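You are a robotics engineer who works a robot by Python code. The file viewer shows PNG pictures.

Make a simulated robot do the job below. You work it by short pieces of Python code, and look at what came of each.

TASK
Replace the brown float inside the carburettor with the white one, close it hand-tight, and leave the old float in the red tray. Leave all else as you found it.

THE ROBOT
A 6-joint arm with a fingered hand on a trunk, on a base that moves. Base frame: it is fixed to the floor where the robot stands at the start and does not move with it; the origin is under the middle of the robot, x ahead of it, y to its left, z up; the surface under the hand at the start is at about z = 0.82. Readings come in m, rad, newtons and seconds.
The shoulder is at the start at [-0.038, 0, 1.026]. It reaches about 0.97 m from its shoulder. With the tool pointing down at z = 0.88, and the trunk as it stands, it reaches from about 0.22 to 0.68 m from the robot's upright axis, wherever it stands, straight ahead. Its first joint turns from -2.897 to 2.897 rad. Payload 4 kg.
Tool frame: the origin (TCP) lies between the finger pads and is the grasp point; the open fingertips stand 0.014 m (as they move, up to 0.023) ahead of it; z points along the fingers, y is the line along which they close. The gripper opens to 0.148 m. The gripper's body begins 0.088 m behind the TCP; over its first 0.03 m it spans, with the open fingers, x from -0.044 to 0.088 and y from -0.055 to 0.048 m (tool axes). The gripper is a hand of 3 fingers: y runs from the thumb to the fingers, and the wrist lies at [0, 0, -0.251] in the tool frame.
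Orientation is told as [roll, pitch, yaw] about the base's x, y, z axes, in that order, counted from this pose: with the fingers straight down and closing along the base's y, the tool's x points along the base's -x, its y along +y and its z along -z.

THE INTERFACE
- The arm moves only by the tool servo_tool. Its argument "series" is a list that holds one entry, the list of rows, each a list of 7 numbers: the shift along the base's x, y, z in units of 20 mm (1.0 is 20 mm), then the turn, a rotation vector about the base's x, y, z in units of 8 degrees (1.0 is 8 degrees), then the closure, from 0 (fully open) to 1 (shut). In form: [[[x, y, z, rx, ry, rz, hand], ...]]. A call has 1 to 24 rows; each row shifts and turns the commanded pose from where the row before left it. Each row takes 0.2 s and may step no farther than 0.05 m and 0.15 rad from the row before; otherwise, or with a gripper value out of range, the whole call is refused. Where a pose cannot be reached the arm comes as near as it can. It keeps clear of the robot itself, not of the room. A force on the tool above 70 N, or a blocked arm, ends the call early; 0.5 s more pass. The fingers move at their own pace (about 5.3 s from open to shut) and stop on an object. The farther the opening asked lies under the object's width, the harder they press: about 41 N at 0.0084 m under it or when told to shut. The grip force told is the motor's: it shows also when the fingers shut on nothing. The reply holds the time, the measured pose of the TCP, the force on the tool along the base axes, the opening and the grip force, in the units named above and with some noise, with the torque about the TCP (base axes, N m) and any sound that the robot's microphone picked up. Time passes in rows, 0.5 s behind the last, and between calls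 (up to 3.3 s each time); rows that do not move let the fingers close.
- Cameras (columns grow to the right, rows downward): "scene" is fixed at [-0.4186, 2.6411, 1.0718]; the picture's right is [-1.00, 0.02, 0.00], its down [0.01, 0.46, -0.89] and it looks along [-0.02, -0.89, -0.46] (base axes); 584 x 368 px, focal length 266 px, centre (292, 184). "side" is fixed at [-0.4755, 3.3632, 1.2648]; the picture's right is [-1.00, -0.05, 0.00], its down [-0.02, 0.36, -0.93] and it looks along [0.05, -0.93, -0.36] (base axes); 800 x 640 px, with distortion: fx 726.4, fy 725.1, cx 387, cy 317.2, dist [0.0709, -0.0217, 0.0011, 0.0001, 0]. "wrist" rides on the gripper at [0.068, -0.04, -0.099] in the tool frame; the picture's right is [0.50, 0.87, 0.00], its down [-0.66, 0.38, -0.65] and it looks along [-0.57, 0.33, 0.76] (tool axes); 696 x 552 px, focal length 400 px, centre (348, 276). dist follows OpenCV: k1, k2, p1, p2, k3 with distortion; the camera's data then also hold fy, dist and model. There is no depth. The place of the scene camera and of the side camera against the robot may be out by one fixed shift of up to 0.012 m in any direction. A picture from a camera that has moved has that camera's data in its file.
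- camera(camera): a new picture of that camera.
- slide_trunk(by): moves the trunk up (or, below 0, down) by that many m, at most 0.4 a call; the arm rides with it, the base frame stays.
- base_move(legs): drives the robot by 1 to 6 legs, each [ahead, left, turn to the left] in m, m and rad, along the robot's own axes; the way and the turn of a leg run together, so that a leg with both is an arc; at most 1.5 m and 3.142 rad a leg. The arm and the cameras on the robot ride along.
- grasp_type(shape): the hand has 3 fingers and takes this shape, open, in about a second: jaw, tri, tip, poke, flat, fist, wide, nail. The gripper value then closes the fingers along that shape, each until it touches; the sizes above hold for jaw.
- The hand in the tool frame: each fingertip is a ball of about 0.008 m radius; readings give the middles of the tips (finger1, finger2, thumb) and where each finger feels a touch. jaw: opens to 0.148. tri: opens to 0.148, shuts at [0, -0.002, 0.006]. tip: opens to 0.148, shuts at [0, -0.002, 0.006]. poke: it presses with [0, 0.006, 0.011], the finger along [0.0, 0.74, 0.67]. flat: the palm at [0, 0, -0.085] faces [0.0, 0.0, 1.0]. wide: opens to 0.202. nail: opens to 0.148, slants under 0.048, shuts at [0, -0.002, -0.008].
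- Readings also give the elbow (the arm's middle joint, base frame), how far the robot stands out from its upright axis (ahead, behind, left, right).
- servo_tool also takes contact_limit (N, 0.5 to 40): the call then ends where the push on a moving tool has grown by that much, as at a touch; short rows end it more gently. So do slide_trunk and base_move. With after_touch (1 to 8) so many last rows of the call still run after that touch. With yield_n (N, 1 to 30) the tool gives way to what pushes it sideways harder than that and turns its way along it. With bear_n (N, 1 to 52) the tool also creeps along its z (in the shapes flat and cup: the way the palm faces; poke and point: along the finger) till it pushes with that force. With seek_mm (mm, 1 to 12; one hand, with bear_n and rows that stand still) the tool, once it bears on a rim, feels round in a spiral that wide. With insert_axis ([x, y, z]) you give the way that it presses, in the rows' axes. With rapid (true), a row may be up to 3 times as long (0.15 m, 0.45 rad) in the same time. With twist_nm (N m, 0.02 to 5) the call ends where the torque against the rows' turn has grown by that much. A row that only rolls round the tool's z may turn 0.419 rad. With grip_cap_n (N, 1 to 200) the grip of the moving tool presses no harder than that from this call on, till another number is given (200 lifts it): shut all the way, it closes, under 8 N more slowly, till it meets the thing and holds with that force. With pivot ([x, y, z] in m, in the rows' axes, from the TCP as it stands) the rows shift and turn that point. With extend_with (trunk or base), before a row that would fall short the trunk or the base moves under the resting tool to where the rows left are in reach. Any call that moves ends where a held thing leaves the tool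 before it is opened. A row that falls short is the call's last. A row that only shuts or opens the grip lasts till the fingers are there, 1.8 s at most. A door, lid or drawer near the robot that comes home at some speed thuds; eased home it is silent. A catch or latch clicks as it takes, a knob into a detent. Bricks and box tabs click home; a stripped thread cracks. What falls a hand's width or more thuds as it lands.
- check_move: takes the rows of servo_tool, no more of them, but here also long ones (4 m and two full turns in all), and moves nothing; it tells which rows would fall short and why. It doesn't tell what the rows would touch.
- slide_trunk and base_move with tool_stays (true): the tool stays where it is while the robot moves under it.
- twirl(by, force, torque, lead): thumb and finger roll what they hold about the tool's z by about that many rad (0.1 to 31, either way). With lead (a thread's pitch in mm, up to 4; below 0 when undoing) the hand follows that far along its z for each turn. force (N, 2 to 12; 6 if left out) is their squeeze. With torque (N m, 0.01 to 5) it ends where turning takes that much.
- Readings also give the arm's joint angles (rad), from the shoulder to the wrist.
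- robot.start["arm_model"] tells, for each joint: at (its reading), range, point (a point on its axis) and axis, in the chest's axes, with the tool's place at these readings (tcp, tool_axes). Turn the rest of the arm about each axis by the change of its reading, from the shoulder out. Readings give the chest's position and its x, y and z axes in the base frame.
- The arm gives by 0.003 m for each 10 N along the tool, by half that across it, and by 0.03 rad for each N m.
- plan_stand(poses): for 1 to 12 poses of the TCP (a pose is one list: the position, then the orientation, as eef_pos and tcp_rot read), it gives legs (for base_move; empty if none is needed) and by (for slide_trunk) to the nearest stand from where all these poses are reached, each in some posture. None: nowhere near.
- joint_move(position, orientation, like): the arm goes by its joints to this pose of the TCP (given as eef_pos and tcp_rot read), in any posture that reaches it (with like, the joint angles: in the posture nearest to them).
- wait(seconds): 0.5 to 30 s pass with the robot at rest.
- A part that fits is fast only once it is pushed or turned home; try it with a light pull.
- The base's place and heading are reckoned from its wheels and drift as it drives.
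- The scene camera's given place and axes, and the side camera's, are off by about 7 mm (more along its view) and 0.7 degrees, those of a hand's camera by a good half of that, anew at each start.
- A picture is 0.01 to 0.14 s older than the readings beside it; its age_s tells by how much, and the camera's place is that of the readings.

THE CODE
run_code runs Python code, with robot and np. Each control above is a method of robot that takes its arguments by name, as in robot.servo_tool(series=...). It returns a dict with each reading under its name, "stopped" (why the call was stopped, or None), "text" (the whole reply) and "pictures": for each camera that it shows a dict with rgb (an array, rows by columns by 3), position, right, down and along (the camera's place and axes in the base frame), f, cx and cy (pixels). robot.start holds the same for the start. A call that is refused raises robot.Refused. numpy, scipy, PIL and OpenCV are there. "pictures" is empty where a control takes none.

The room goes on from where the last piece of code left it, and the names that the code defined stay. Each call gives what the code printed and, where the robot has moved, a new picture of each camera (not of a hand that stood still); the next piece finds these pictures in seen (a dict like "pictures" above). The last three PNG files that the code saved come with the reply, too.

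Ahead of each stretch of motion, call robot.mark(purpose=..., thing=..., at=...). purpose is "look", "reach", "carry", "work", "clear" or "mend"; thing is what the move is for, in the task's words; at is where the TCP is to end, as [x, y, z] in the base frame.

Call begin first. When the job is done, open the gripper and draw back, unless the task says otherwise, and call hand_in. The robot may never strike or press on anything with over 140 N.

Request:
begin()

```text
The code runs in /workdir/runs/start0.
t: 0.0
eef_pos: [0.3612, -0.2404, 1.0551]
tcp_rot: [0.0, -0.001, 0.002]
wrist_force: [-0.3, 0.3, -0.2]
wrist_torque: [0.02, 0.01, 0.03]
grip_width: 0.148
finger_force: 0.1
shape: jaw
fingertips: [[0.0705, 0.0407, 0.0061], [-0.0712, 0.0411, 0.0057], [0.0, -0.0816, 0.0061]]
joint angles: [0.618, 0.084, 0.0, 1.658, 0.115, 1.248, -2.217]
elbow: [0.0837, -0.04, 1.3813]
trunk travel left (down, up): [-0.177, 0.14]
robot x, y, heading: [-0.0038, -0.0016, -0.0]
stands out: [0.443, 0.313, 0.359, 0.332]
chest position: [-0.068, -0.0001, 1.0313]
chest axes: [[0.9824, 0.0, -0.1869], [0.0, 1.0, 0.0], [0.1869, 0.0, 0.9824]]
at 0 s; pictures: scene, wrist, side
```

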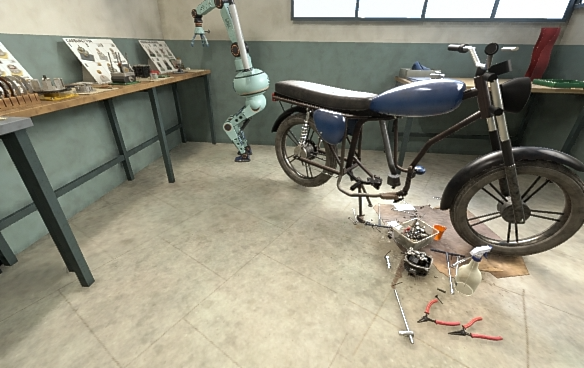

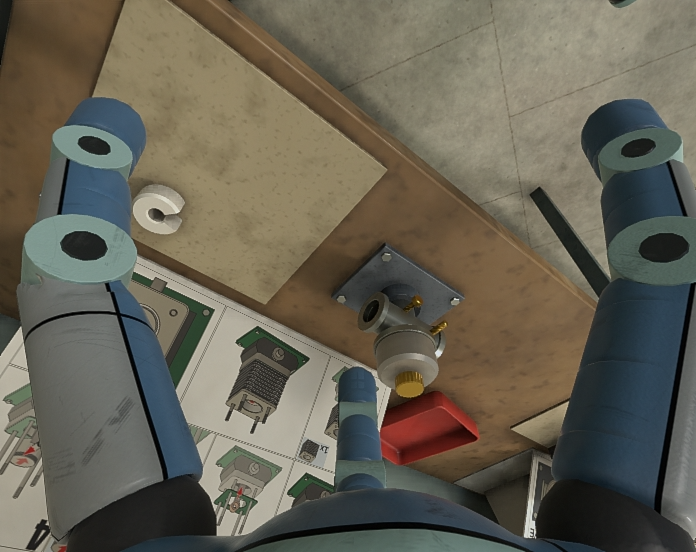

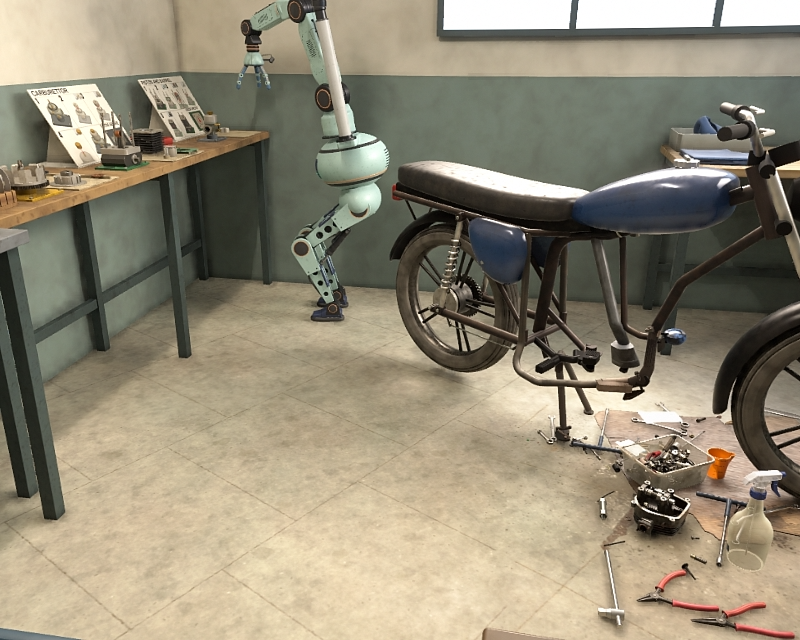

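```python
import numpy as np, cv2
from PIL import Image
s=robot.start
print(s.keys())
print(s['text'])
print(s['arm_model'])
for k,p in s['pictures'].items():
    print(k,{a:(b if a!='rgb' else b.shape) for a,b in p.items()})
def crop(p,x0,y0,x1,y1,sc,name):
    im=Image.fromarray(np.asarray(p['rgb']).astype(np.uint8)).crop((x0,y0,x1,y1))
    im=im.resize((int((x1-x0)*sc),int((y1-y0)*sc)),Image.BICUBIC); im.save(name)
crop(s['pictures']['wrist'],310,220,520,480,4,'a.png')
crop(s['pictures']['side'],0,50,290,220,5,'b.png')
crop(s['pictures']['scene'],0,20,230,130,6,'c.png')
```

```text
dict_keys(['stopped', 'text', 't', 'eef_pos', 'tcp_rot', 'wrist_force', 'wrist_torque', 'grip_width', 'finger_force', 'shape', 'fingertips', 'joint angles', 'elbow', 'trunk travel left (down, up)', 'robot x, y, heading', 'stands out', 'chest position', 'chest axes', 'pictures', 'arm_model'])
t: 0.0
eef_pos: [0.3612, -0.2404, 1.0551]
tcp_rot: [0.0, -0.001, 0.002]
wrist_force: [-0.3, 0.3, -0.2]
wrist_torque: [0.02, 0.01, 0.03]
grip_width: 0.148
finger_force: 0.1
shape: jaw
fingertips: [[0.0705, 0.0407, 0.0061], [-0.0712, 0.0411, 0.0057], [0.0, -0.0816, 0.0061]]
joint angles: [0.618, 0.084, 0.0, 1.658, 0.115, 1.248, -2.217]
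elbow: [0.0837, -0.04, 1.3813]
trunk travel left (down, up): [-0.177, 0.14]
robot x, y, heading: [-0.0038, -0.0016, -0.0]
stands out: [0.443, 0.313, 0.359, 0.332]
chest position: [-0.068, -0.0001, 1.0313]
chest axes: [[0.9824, 0.0, -0.1869], [0.0, 1.0, 0.0], [0.1869, 0.0, 0.9824]]
{'at': [0.61732, 0.08395, 0.0, 1.65754, 0.11449, 1.24791, -2.21622], 'range': [[-2.86234, 2.86234], [-1.46608, 2.05949], [0.0, 0.0], [0.03491, 2.56563], [-2.86234, 2.86234], [-2.00713, 2.00713], [-3.00197, 3.00197]], 'point': [[0.03, 0.0, -0.1675], [0.03, 0.0, 0.0], [0.0377, -0.0055, 0.1119], [0.0865, -0.0401, 0.3699], [0.1807, -0.1069, 0.3886], [0.3695, -0.241, 0.3486], [0.3826, -0.241, 0.2798]], 'axis': [[0.0, 0.0, -1.0], [0.5788, 0.8154, 0.0], [0.0, 0.0, 0.0], [0.5788, 0.8154, 0.0], [0.8036, -0.5704, -0.17], [0.5909, 0.7989, 0.1125], [0.187, 0.0, -0.9824]], 'slides': [False, False, False, False, False, False, False], 'tcp': [0.4164, -0.241, 0.1023], 'tool_axes': [[-0.9824, -0.0001, -0.187], [-0.0001, 1.0, 0.0], [0.187, 0.0, -0.9824]]}
scene {'position': array([-0.4186,  2.6411,  1.0718]), 'right': array([-0.9997,  0.0233,  0.    ]), 'down': array([ 0.0107,  0.4577, -0.889 ]), 'along': array([-0.0207, -0.8888, -0.4578]), 'f': 265.6, 'cx': 292.0, 'cy': 184.0, 'age_s': 0.037, 'rgb': (368, 584, 3)}
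wrist {'position': array([ 0.2918, -0.2796,  1.1549]), 'right': array([-0.502 ,  0.8649,  0.0013]), 'down': array([0.6559, 0.3797, 0.6524]), 'along': array([ 0.5638,  0.3284, -0.7579]), 'f': 399.5, 'cx': 348.0, 'cy': 276.0, 'age_s': 0.034, 'rgb': (552, 696, 3)}
side {'position': array([-0.4755,  3.3632,  1.2648]), 'right': array([-0.9986, -0.0526,  0.    ]), 'down': array([-0.0187,  0.3556, -0.9345]), 'along': array([ 0.0492, -0.9332, -0.3561]), 'f': 726.4, 'cx': 387.0, 'cy': 317.2, 'fy': 725.1, 'dist': array([ 0.0709, -0.0217,  0.0011,  0.0001,  0.    ]), 'model': 'radial', 'age_s': 0.034, 'rgb': (640, 800, 3)}
at 0 s; pictures: a.png, b.png, c.png
```

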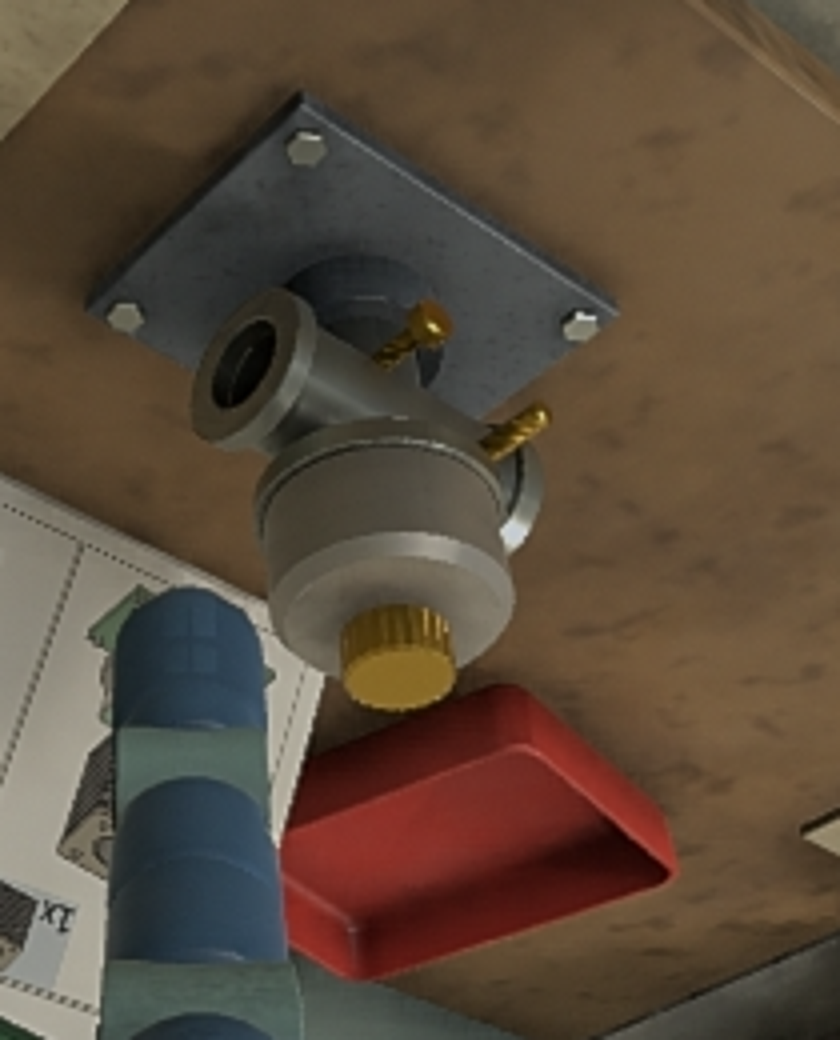

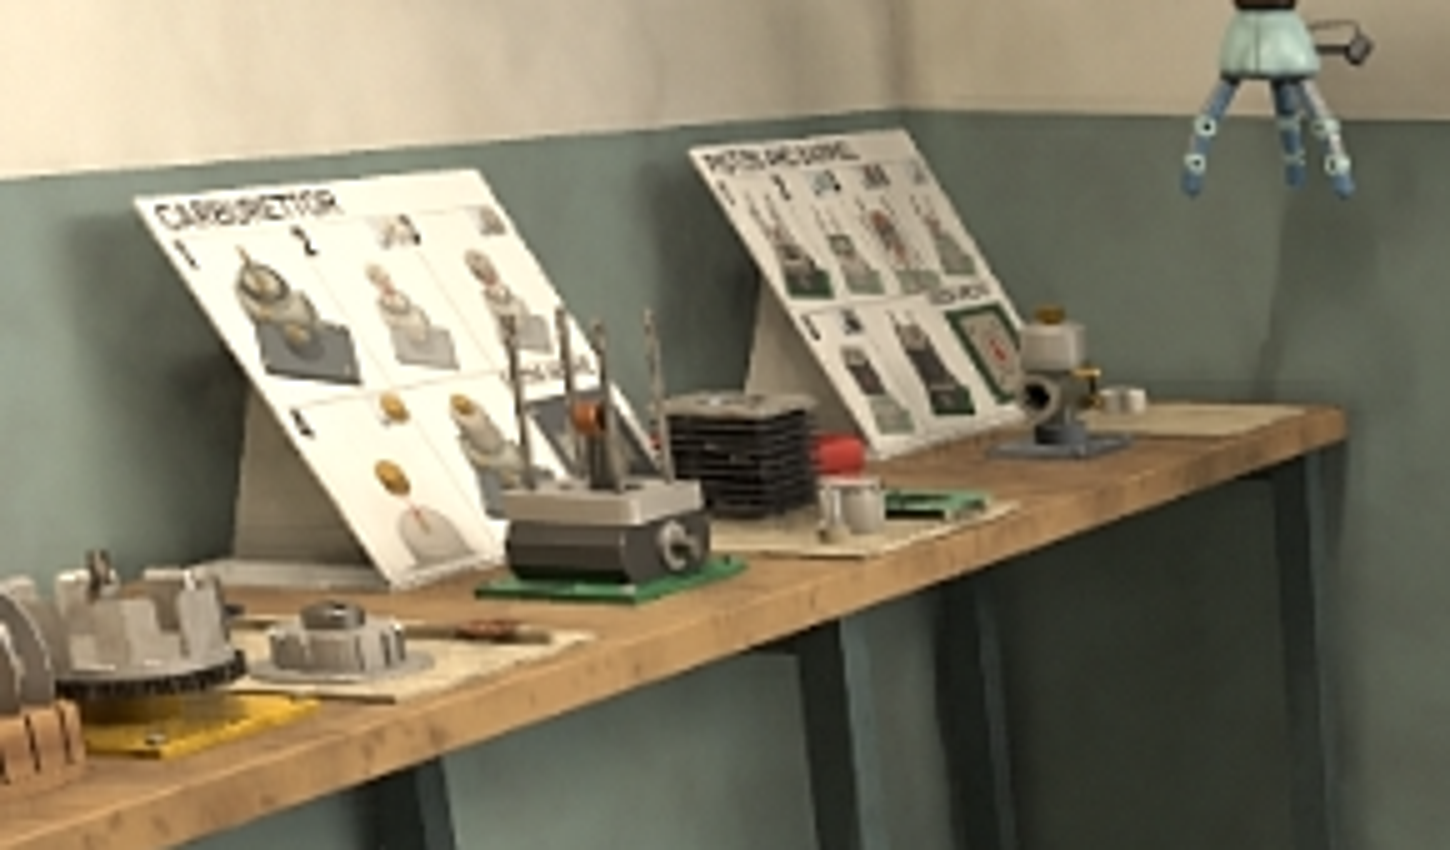

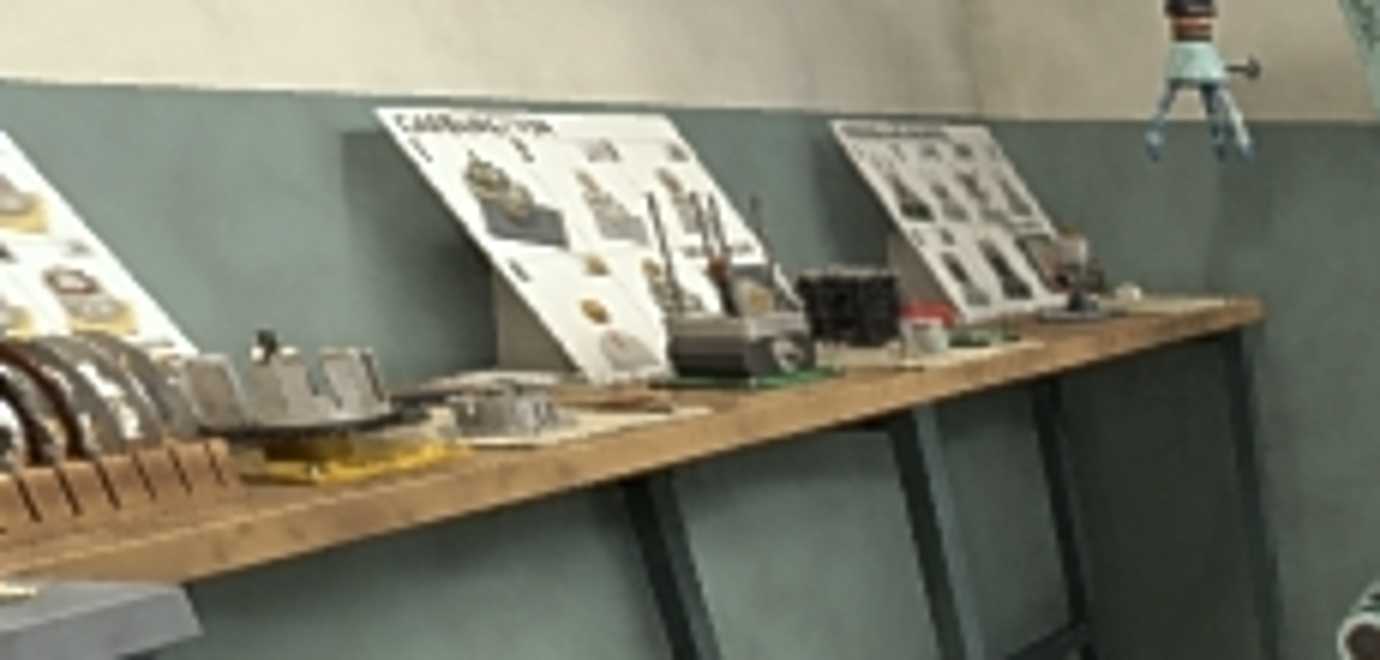

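```python
def avg(cam,n=6):
    ps=[robot.camera(camera=cam)['pictures'][cam] for i in range(n)]
    p=dict(ps[-1]); p['rgb']=np.mean([np.asarray(q['rgb'],float) for q in ps],0)
    for k in ['position','right','down','along']:
        p[k]=np.mean([q[k] for q in ps],0)
    return p
S0=avg('side',8); W0=avg('wrist',6); C0=avg('scene',6)
def crop(p,x0,y0,x1,y1,sc,name,gam=1.0):
    a=np.asarray(p['rgb'],float)[y0:y1,x0:x1]
    a=255*(a/255)**gam
    a=cv2.resize(a,None,fx=sc,fy=sc,interpolation=cv2.INTER_CUBIC)
    Image.fromarray(np.clip(a,0,255).astype(np.uint8)).save(name)
src=np.float32([[27,89.5],[95,83.5],[133,152],[78,167]])
dst=np.float32([[50,50],[1250,50],[1250,950],[50,950]])
H=cv2.getPerspectiveTransform(src,dst)
Image.fromarray(np.clip(cv2.warpPerspective(S0['rgb'],H,(1300,1000),flags=cv2.INTER_LANCZOS4),0,255).astype(np.uint8)).save('a.png')
crop(W0,110,160,210,250,10,'b.png')
crop(S0,185,100,245,150,20,'c.png')
print({k:v for k,v in W0.items() if k!='rgb'})
```

```text
{'position': array([ 0.2918, -0.2796,  1.1549]), 'right': array([-0.502 ,  0.8649,  0.0013]), 'down': array([0.6559, 0.3797, 0.6524]), 'along': array([ 0.5638,  0.3284, -0.7579]), 'f': 399.5, 'cx': 348.0, 'cy': 276.0, 'age_s': 0.034}
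at 0 s; pictures: a.png, b.png, c.png
```

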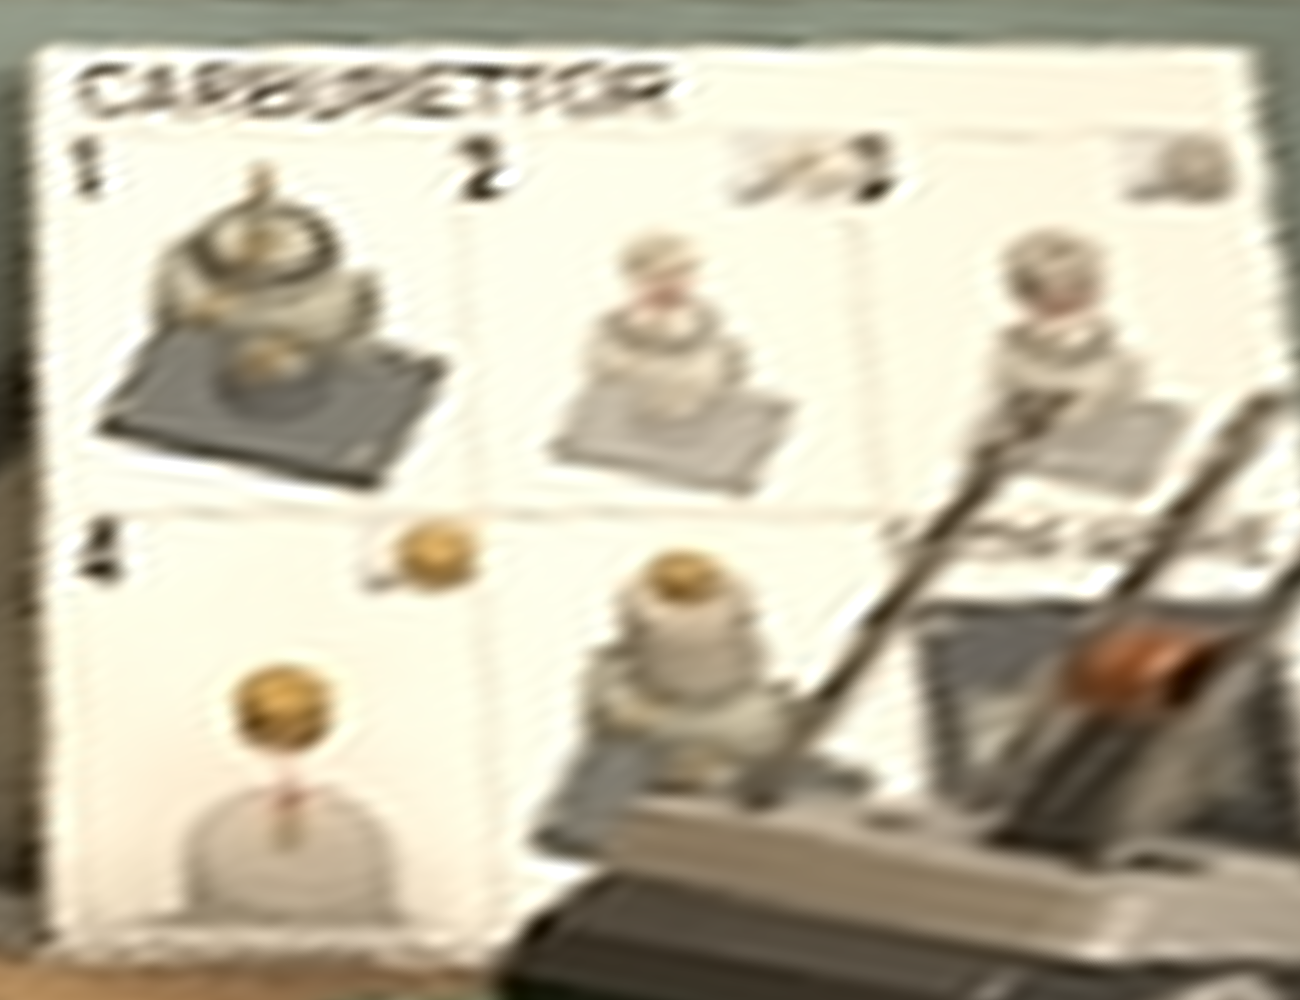

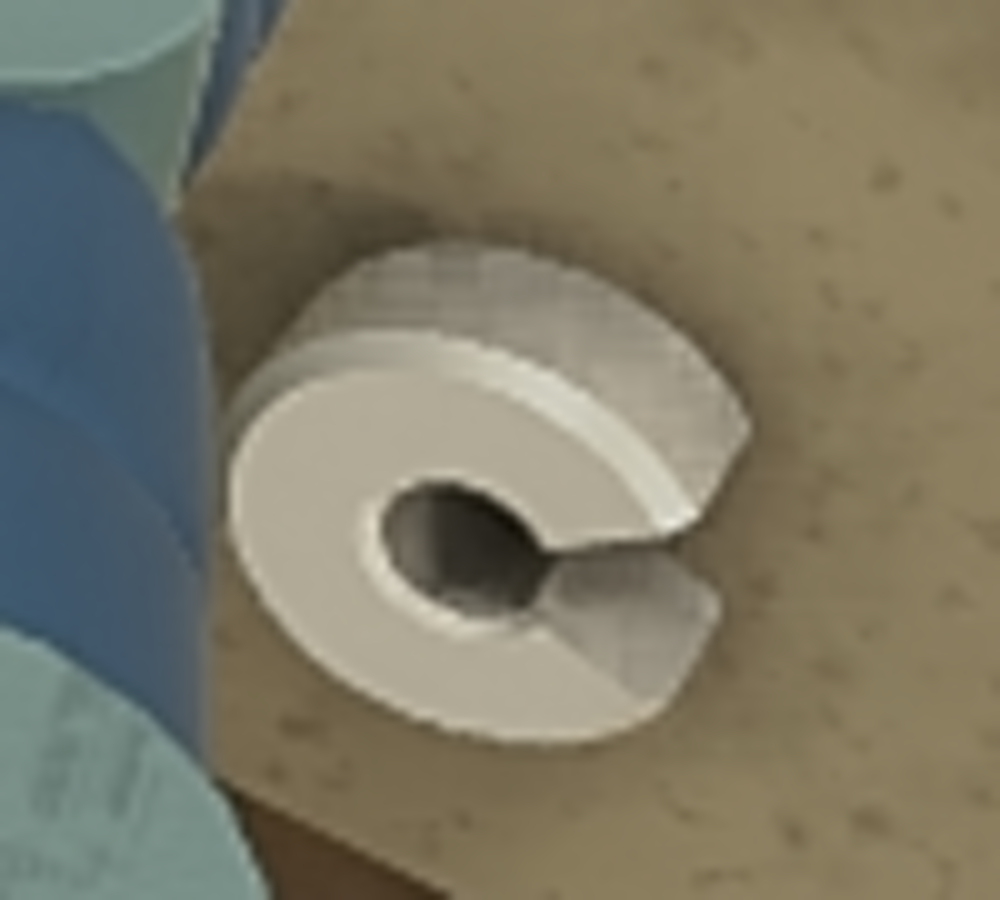

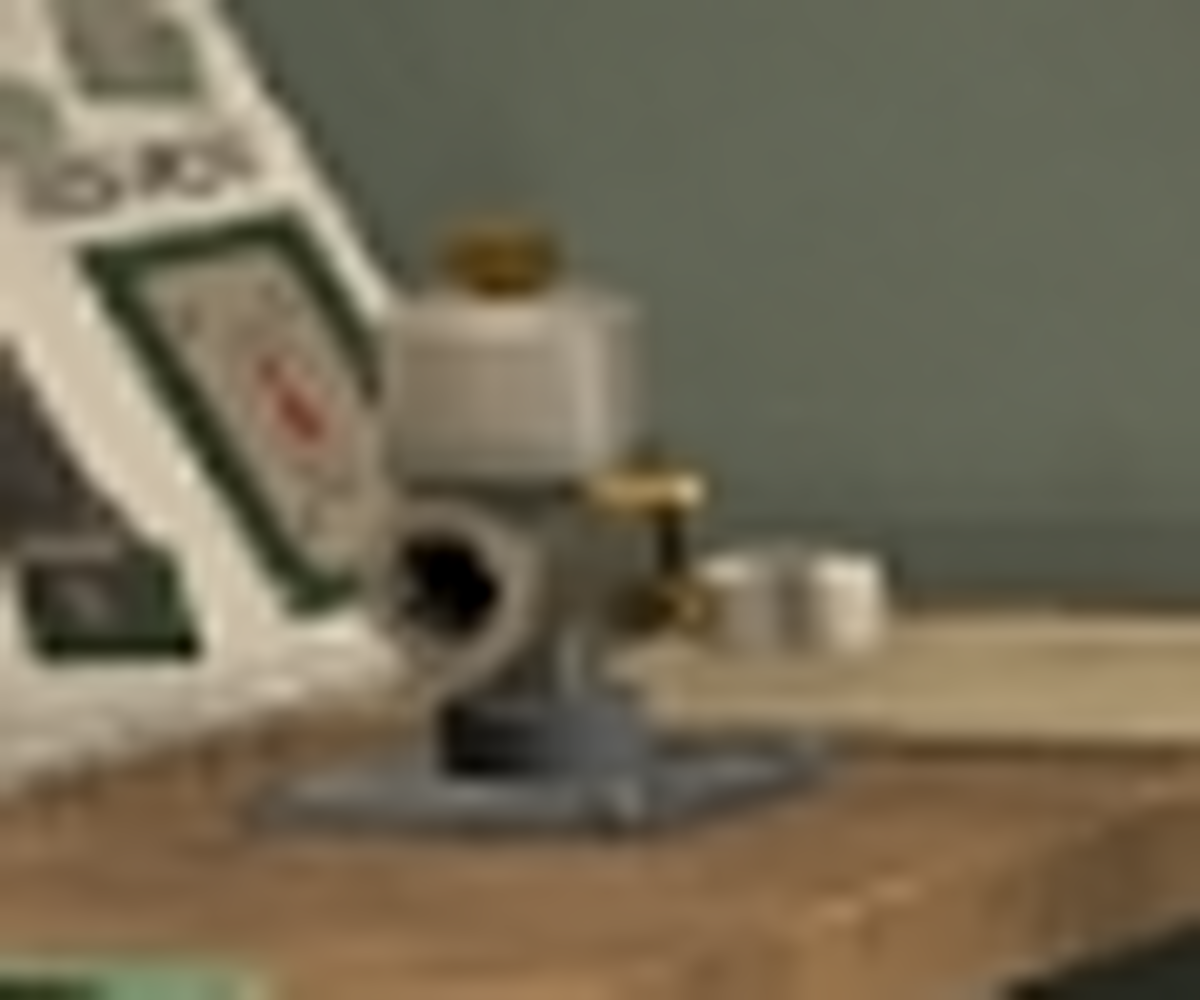

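```python
def ray(p,u,v):
    x=(u-p['cx'])/p['f']; y=(v-p['cy'])/p.get('fy',p['f'])
    if 'dist' in p:
        K=np.array([[p['f'],0,p['cx']],[0,p['fy'],p['cy']],[0,0,1]])
        x,y=cv2.undistortPoints(np.array([[[u,v]]],float),K,np.array(p['dist']))[0,0]
    d=x*np.array(p['right'])+y*np.array(p['down'])+np.array(p['along'])
    return np.array(p['position']),d/np.linalg.norm(d)
def onz(p,u,v,z):
    o,d=ray(p,u,v); return o+d*(z-o[2])/d[2]
def tri(*obs):
    A=np.zeros((3,3));b=np.zeros(3)
    rs=[ray(*o) for o in obs]
    for o,d in rs:
        M=np.eye(3)-np.outer(d,d);A+=M;b+=M@o
    X=np.linalg.solve(A,b)
    return X,[float(np.linalg.norm(np.cross(X-o,d))) for o,d in rs]
def proj(p,X):
    X=np.atleast_2d(X)-np.array(p['position'])
    x=X@p['right']/(X@p['along']);y=X@p['down']/(X@p['along'])
    if 'dist' in p:
        k1,k2,p1,p2,k3=p['dist'];r2=x*x+y*y;g=1+k1*r2+k2*r2*r2
        x,y=x*g+2*p1*x*y+p2*(r2+2*x*x),y*g+p1*(r2+2*y*y)+2*p2*x*y
    return np.c_[p['cx']+p['f']*x,p['cy']+p.get('fy',p['f'])*y]
np.set_printoptions(precision=4,suppress=True)
print('nut top',tri((W0,410,389.5),(S0,210,111.3)))
print('float top',tri((W0,155.5,215.5),(S0,224.5,128)))
for n,(u,v) in dict(pl1=(385.5,243),pl2=(465,298),pl3=(331.5,297),mat1=(387,170),mat2=(266,304),mat3=(125,0),mat4=(168,0),edge1=(232,0),edge2=(595,300),tray1=(437,391),tray2=(385,410),tray3=(476,425),board=(391,388),board2=(138,255),mat5=(511,428)).items():
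    print(n,onz(W0,u,v,0.82))
for z in [0.84,0.845,0.85]:
    print(z,'float',onz(W0,155.5,215.5,z),onz(W0,133,208,z),onz(W0,176,230,z),'tray',onz(W0,440,406,z),onz(W0,479,439,z),onz(W0,399,465,z))
for z in [0.93,0.94,0.95,0.96]:
    print(z,onz(W0,410,389.5,z),np.linalg.norm(onz(W0,396,390,z)-onz(W0,424,388,z)))
print('plate',tri((W0,465,298),(S0,217,141.5)),tri((W0,385.5,243),(S0,227,138.3)))
crop(W0,340,280,470,410,8,'a.png',0.7)
```

```text
nut top (array([ 0.5242, -0.0813,  0.9535]), [0.0027320057113667264, 0.002732005711366985])
float top (array([ 0.534 , -0.3312,  0.8527]), [0.005246417163181858, 0.005246417163182])
pl1 [ 0.4826 -0.1235  0.82  ]
pl2 [0.502  0.0001 0.82  ]
pl3 [ 0.5783 -0.1349  0.82  ]
mat1 [ 0.4144 -0.1673  0.82  ]
mat2 [ 0.6269 -0.1962  0.82  ]
mat3 [ 0.4   -0.395  0.82 ]
mat4 [ 0.3851 -0.3692  0.82  ]
edge1 [ 0.3628 -0.3309  0.82  ]
edge2 [0.4284 0.1337 0.82  ]
tray1 [0.6684 0.0909 0.82  ]
tray2 [0.75   0.0534 0.82  ]
tray3 [0.7136 0.207  0.82  ]
board [0.6959 0.028  0.82  ]
board2 [ 0.6268 -0.3414  0.82  ]
mat5 [0.6921 0.2636 0.82  ]
0.84 float [ 0.5512 -0.3332  0.84  ] [ 0.5534 -0.3526  0.84  ] [ 0.5579 -0.3127  0.84  ] tray [0.6739 0.0964 0.84  ] [0.7192 0.212  0.84  ] [0.8598 0.1541 0.84  ]
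0.845 float [ 0.5471 -0.3323  0.845 ] [ 0.5492 -0.3515  0.845 ] [ 0.5537 -0.3122  0.845 ] tray [0.6678 0.0904 0.845 ] [0.7124 0.2042 0.845 ] [0.8508 0.1472 0.845 ]
0.85 float [ 0.543  -0.3315  0.85  ] [ 0.545  -0.3503  0.85  ] [ 0.5495 -0.3117  0.85  ] tray [0.6617 0.0845 0.85  ] [0.7056 0.1964 0.85  ] [0.8417 0.1403 0.85  ]
0.93 [ 0.556  -0.0554  0.93  ] 0.027373453752724725
0.94 [ 0.5442 -0.0654  0.94  ] 0.02615631485753912
0.95 [ 0.5325 -0.0754  0.95  ] 0.02493917596235347
0.96 [ 0.5207 -0.0853  0.96  ] 0.023722037067167842
plate (array([ 0.4883, -0.012 ,  0.8291]), [0.006835755285915474, 0.006835755285915102]) (array([ 0.4718, -0.1295,  0.828 ]), [0.005484155175897191, 0.005484155175897078])
at 0 s; pictures: a.png
```

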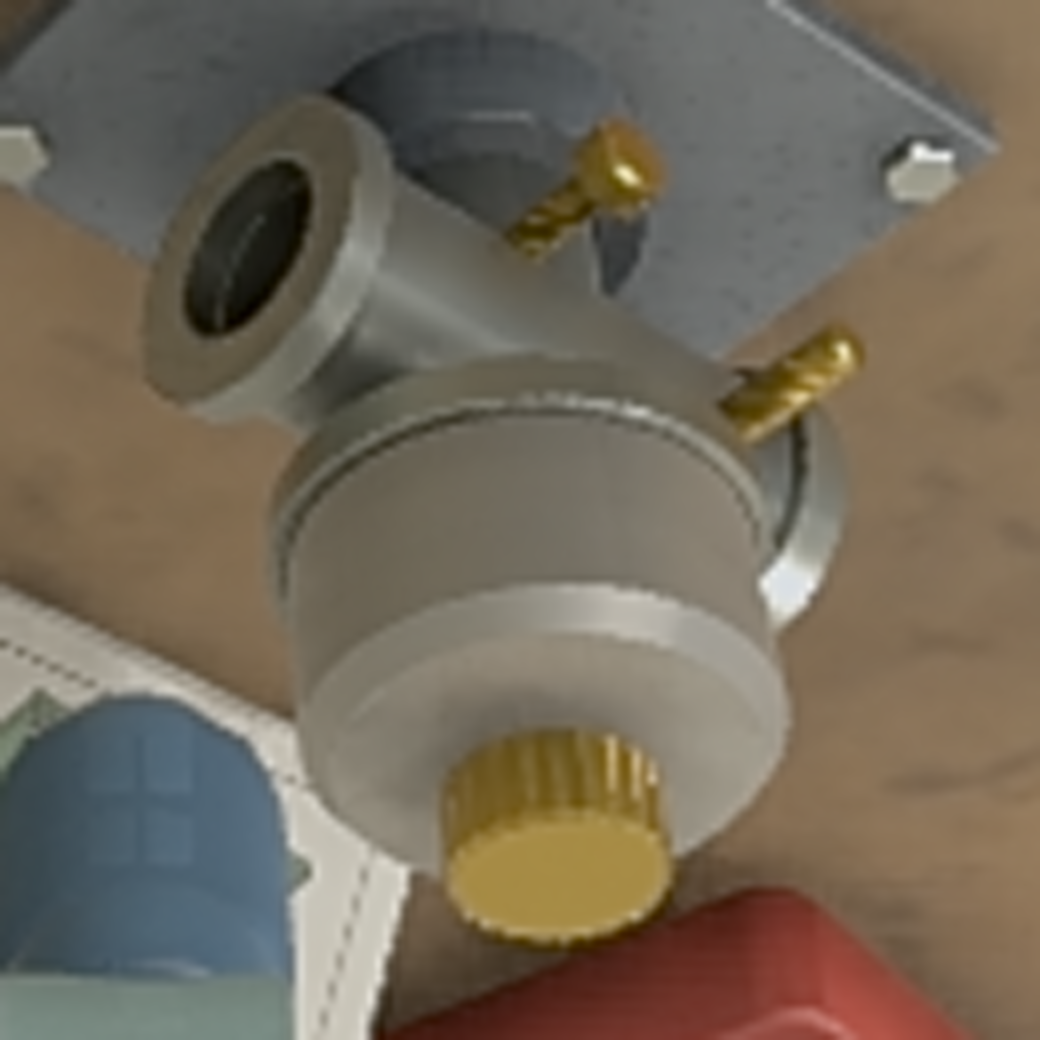

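```python
def topview(p,z,x0,x1,y0,y1,res,name=None,grid=0.05,gam=0.8):
    # up=+x, left=+y
    xs=np.arange(x1,x0,-res);ys=np.arange(y1,y0,-res)
    Y,X=np.meshgrid(ys,xs)
    P=np.c_[X.ravel(),Y.ravel(),np.full(X.size,z)]
    uv=proj(p,P).reshape(X.shape+(2,)).astype(np.float32)
    a=cv2.remap(np.asarray(p['rgb'],np.float32),uv[...,0]-0.5,uv[...,1]-0.5,cv2.INTER_CUBIC)
    a=(255*(np.clip(a,0,255)/255)**gam).astype(np.uint8).copy()
    if grid:
        for x in np.arange(np.ceil(x0/grid)*grid,x1,grid):
            r=int(round((x1-x)/res));cv2.line(a,(0,r),(a.shape[1],r),(0,255,255),1);cv2.putText(a,'%.3f'%x,(2,r-2),0,0.45,(255,255,0),1)
        for y in np.arange(np.ceil(y0/grid)*grid,y1,grid):
            c=int(round((y1-y)/res));cv2.line(a,(c,0),(c,a.shape[0]),(0,255,255),1);cv2.putText(a,'%.3f'%y,(c+2,14),0,0.45,(255,255,0),1)
    if name: Image.fromarray(a).save(name)
    return a
topview(W0,0.82,0.3,0.95,-0.5,0.35,0.0007,'a.png');
for P in ([0.75,0.14,0.84],[0.72,0.13,0.84],[0.72,0.13,0.93],[0.535,-0.073,1.03]):
    print(P,robot.plan_stand(poses=[P+[0,0,0]])['text'])
    d=(np.array(P)-np.array(s['eef_pos']))/0.02
    print(robot.check_move(series=[[list(d)+[0,0,0,0]]])['text'])
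```

```text
[0.75, 0.14, 0.84] legs: [[0.225, 0.075, 0.0]]
by: 0.0
would fall short: row 1 (row 1: the arm is stretched; short by 0.111 m and 0.0 rad; no clear posture reaches the last pose from here; it does with the base 0.2 m ahead and 0.0 to the left; with extend_with the robot looks for a place from which the rows are in reach)
fingertips at the last pose, as now bent (base frame): [[0.678, 0.18, 0.834], [0.82, 0.18, 0.834], [0.749, 0.057, 0.834]]
[0.72, 0.13, 0.84] legs: [[0.225, 0.0, 0.0]]
by: 0.0
would fall short: row 1 (row 1: the arm is stretched; short by 0.068 m and 0.0 rad; no clear posture reaches the last pose from here; it does with the base 0.1 m ahead and 0.0 to the left; it does with the tool turned by [0.367, -0.367, 0.0] rad about the base axes; with extend_with the robot looks for a place from which the rows are in reach)
fingertips at the last pose, as now bent (base frame): [[0.648, 0.17, 0.834], [0.79, 0.17, 0.834], [0.719, 0.047, 0.834]]
[0.72, 0.13, 0.93] legs: [[0.225, 0.0, 0.0]]
by: 0.0
would fall short: row 1 (row 1: the arm is stretched; short by 0.085 m and 0.0 rad; no clear posture reaches the last pose from here; it does with the base 0.2 m ahead and 0.0 to the left; it does with the tool turned by [0.0, -0.524, 0.0] rad about the base axes; with extend_with the robot looks for a place from which the rows are in reach)
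fingertips at the last pose, as now bent (base frame): [[0.648, 0.17, 0.924], [0.79, 0.17, 0.924], [0.719, 0.047, 0.924]]
[0.535, -0.073, 1.03] legs: [[0.075, 0.0, 0.0]]
by: 0.0
every row is in reach
fingertips at the last pose, as now bent (base frame): [[0.463, -0.033, 1.024], [0.605, -0.033, 1.024], [0.534, -0.156, 1.024]]
at 0 s; pictures: scene, wrist, side, a.png
```

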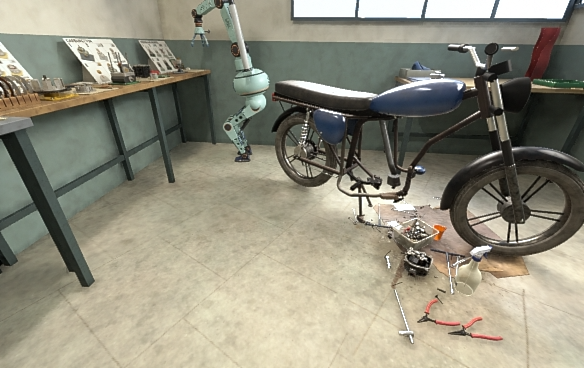

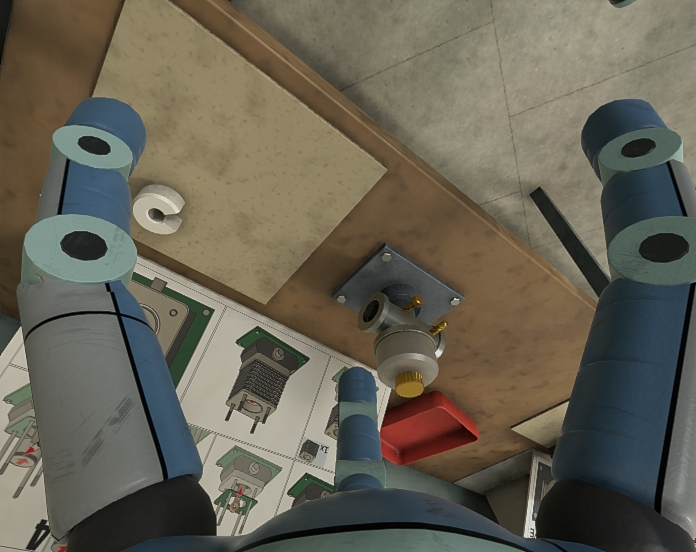

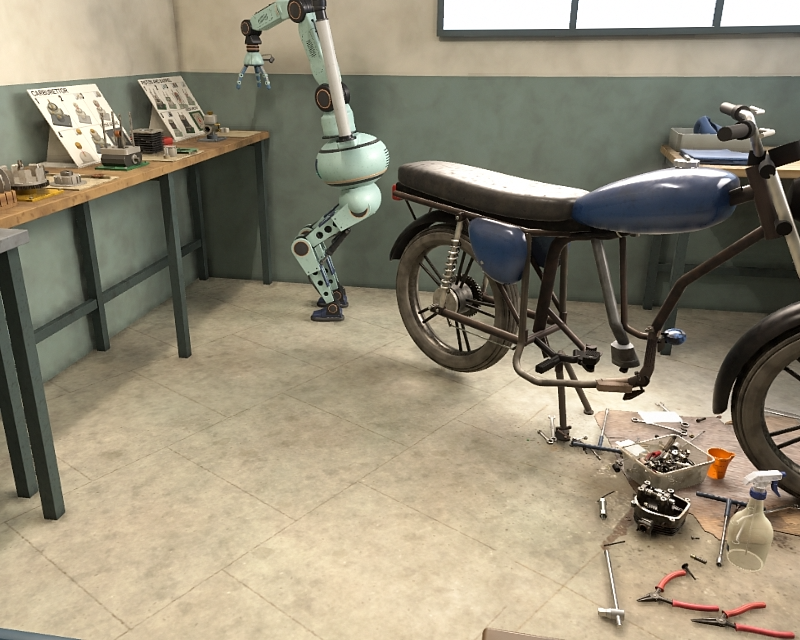

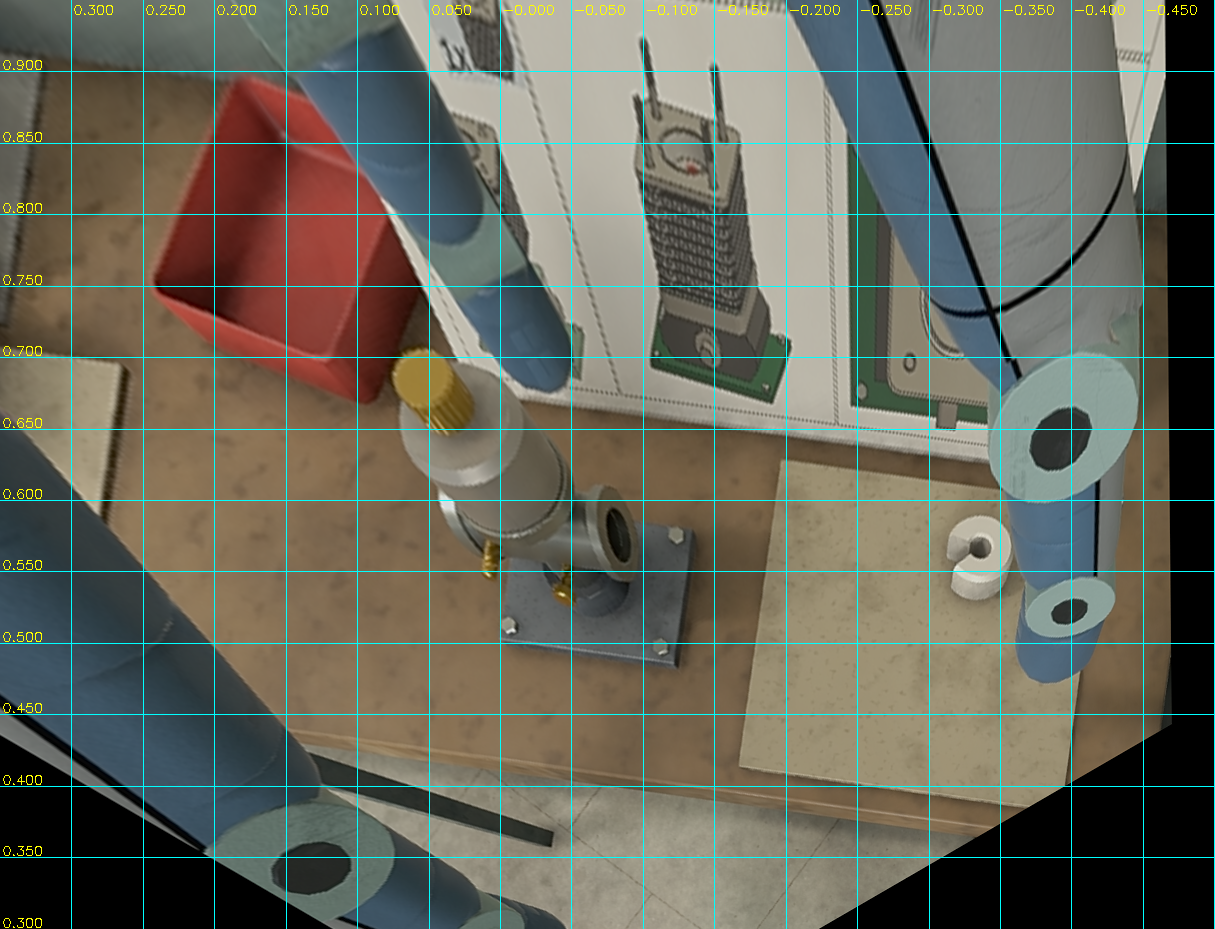

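```python
robot.mark(purpose="reach",thing="carburettor's brass nut",at=[0.521,-0.24,1.055])
r=robot.base_move(legs=[[0.16,0,0]])
print(r['text'])
W1=avg('wrist',4)
print({k:v for k,v in W1.items() if k!='rgb'})
```

```text
t: 1.8
eef_pos: [0.524, -0.2397, 1.0551]
tcp_rot: [0.0, -0.001, 0.004]
wrist_force: [0.2, -0.2, 0.1]
wrist_torque: [0.05, 0.01, -0.02]
grip_width: 0.148
finger_force: 0.1
shape: jaw
fingertips: [[0.0705, 0.0407, 0.0061], [-0.0712, 0.0411, 0.0057], [0.0, -0.0816, 0.0061]]
joint angles: [0.618, 0.084, 0.0, 1.658, 0.115, 1.248, -2.217]
elbow: [0.2477, -0.041, 1.3793]
trunk travel left (down, up): [-0.177, 0.14]
robot x, y, heading: [0.1634, -0.0004, 0.006]
stands out: [0.443, 0.313, 0.359, 0.332]
chest position: [0.0949, 0.0008, 1.0322]
chest axes: [[0.9823, 0.0017, -0.1872], [-0.0017, 1.0, 0.0], [0.1872, 0.0003, 0.9823]]
{'position': array([ 0.456 , -0.281 ,  1.1541]), 'right': array([-0.5009,  0.8655,  0.0019]), 'down': array([0.6555, 0.3779, 0.6537]), 'along': array([ 0.5651,  0.3287, -0.7567]), 'f': 399.5, 'cx': 348.0, 'cy': 276.0, 'age_s': 0.045}
at 2 s; pictures: scene, wrist, side
```

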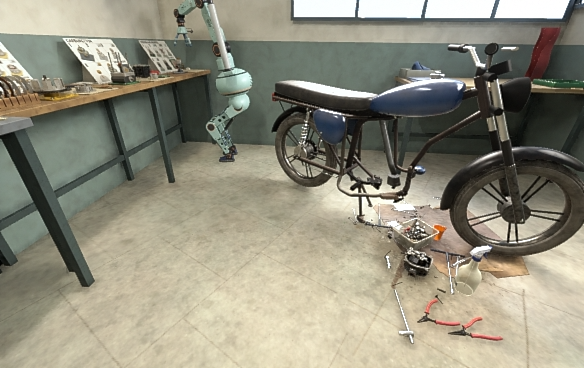

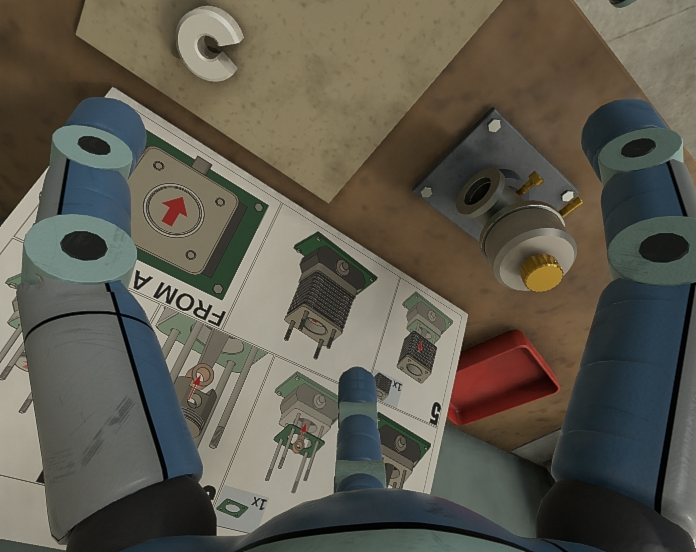

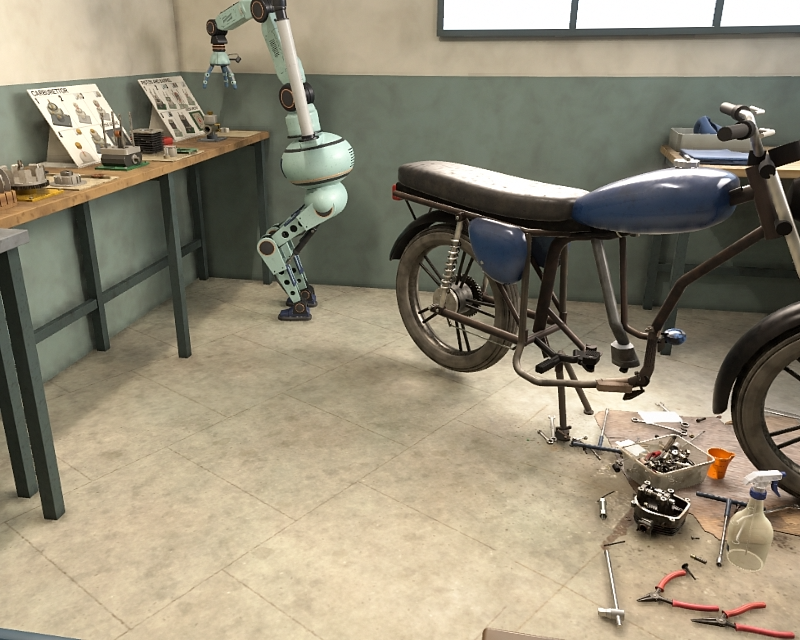

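```python
crop(W1,410,100,600,300,6,'a.png',0.7)
crop(W1,165,0,255,90,11,'b.png')
crop(W0,325,235,475,405,7,'c.png',0.7)
print('nut',tri((W0,409.7,389.5),(W1,544,278.5)))
print('float',tri((W0,155.5,215.5),(W1,207,47)))
print('mat',tri((W0,266,304),(W1,329,203)))
print('bolt',tri((W0,386.5,257),(W1,494.5,126)),tri((W0,341.5,299),(W1,426,192)),tri((W0,455,301.5),(W1,568,196)))
print('tray',tri((W0,440,406),(W1,527,346)),tri((W0,479,439),(W1,559,390)),tri((W0,399,465),(W1,460,425)))
```

```text
nut (array([ 0.5503, -0.0606,  0.9349]), [2.4681370777822968e-05, 2.468137077789359e-05])
float (array([ 0.5615, -0.336 ,  0.8276]), [0.000735189811591956, 0.0007351898115920045])
mat (array([ 0.6445, -0.1925,  0.8022]), [0.0007384248096476298, 0.0007384248096476239])
bolt (array([ 0.5022, -0.1086,  0.8121]), [0.00013677151387023366, 0.00013677151387033492]) (array([ 0.5825, -0.1199,  0.8112]), [0.0006112300682957221, 0.0006112300682957159]) (array([ 0.5167, -0.0006,  0.8132]), [0.00011100690731100848, 0.0001110069073111903])
tray (array([0.6811, 0.1046, 0.8356]), [0.0019339332113809337, 0.0019339332113808294]) (array([0.7348, 0.23  , 0.8285]), [8.254959115974064e-05, 8.254959115971497e-05]) (array([0.8791, 0.1691, 0.8297]), [0.0005119888260726973, 0.0005119888260728537])
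at 2 s; pictures: a.png, b.png, c.png
```

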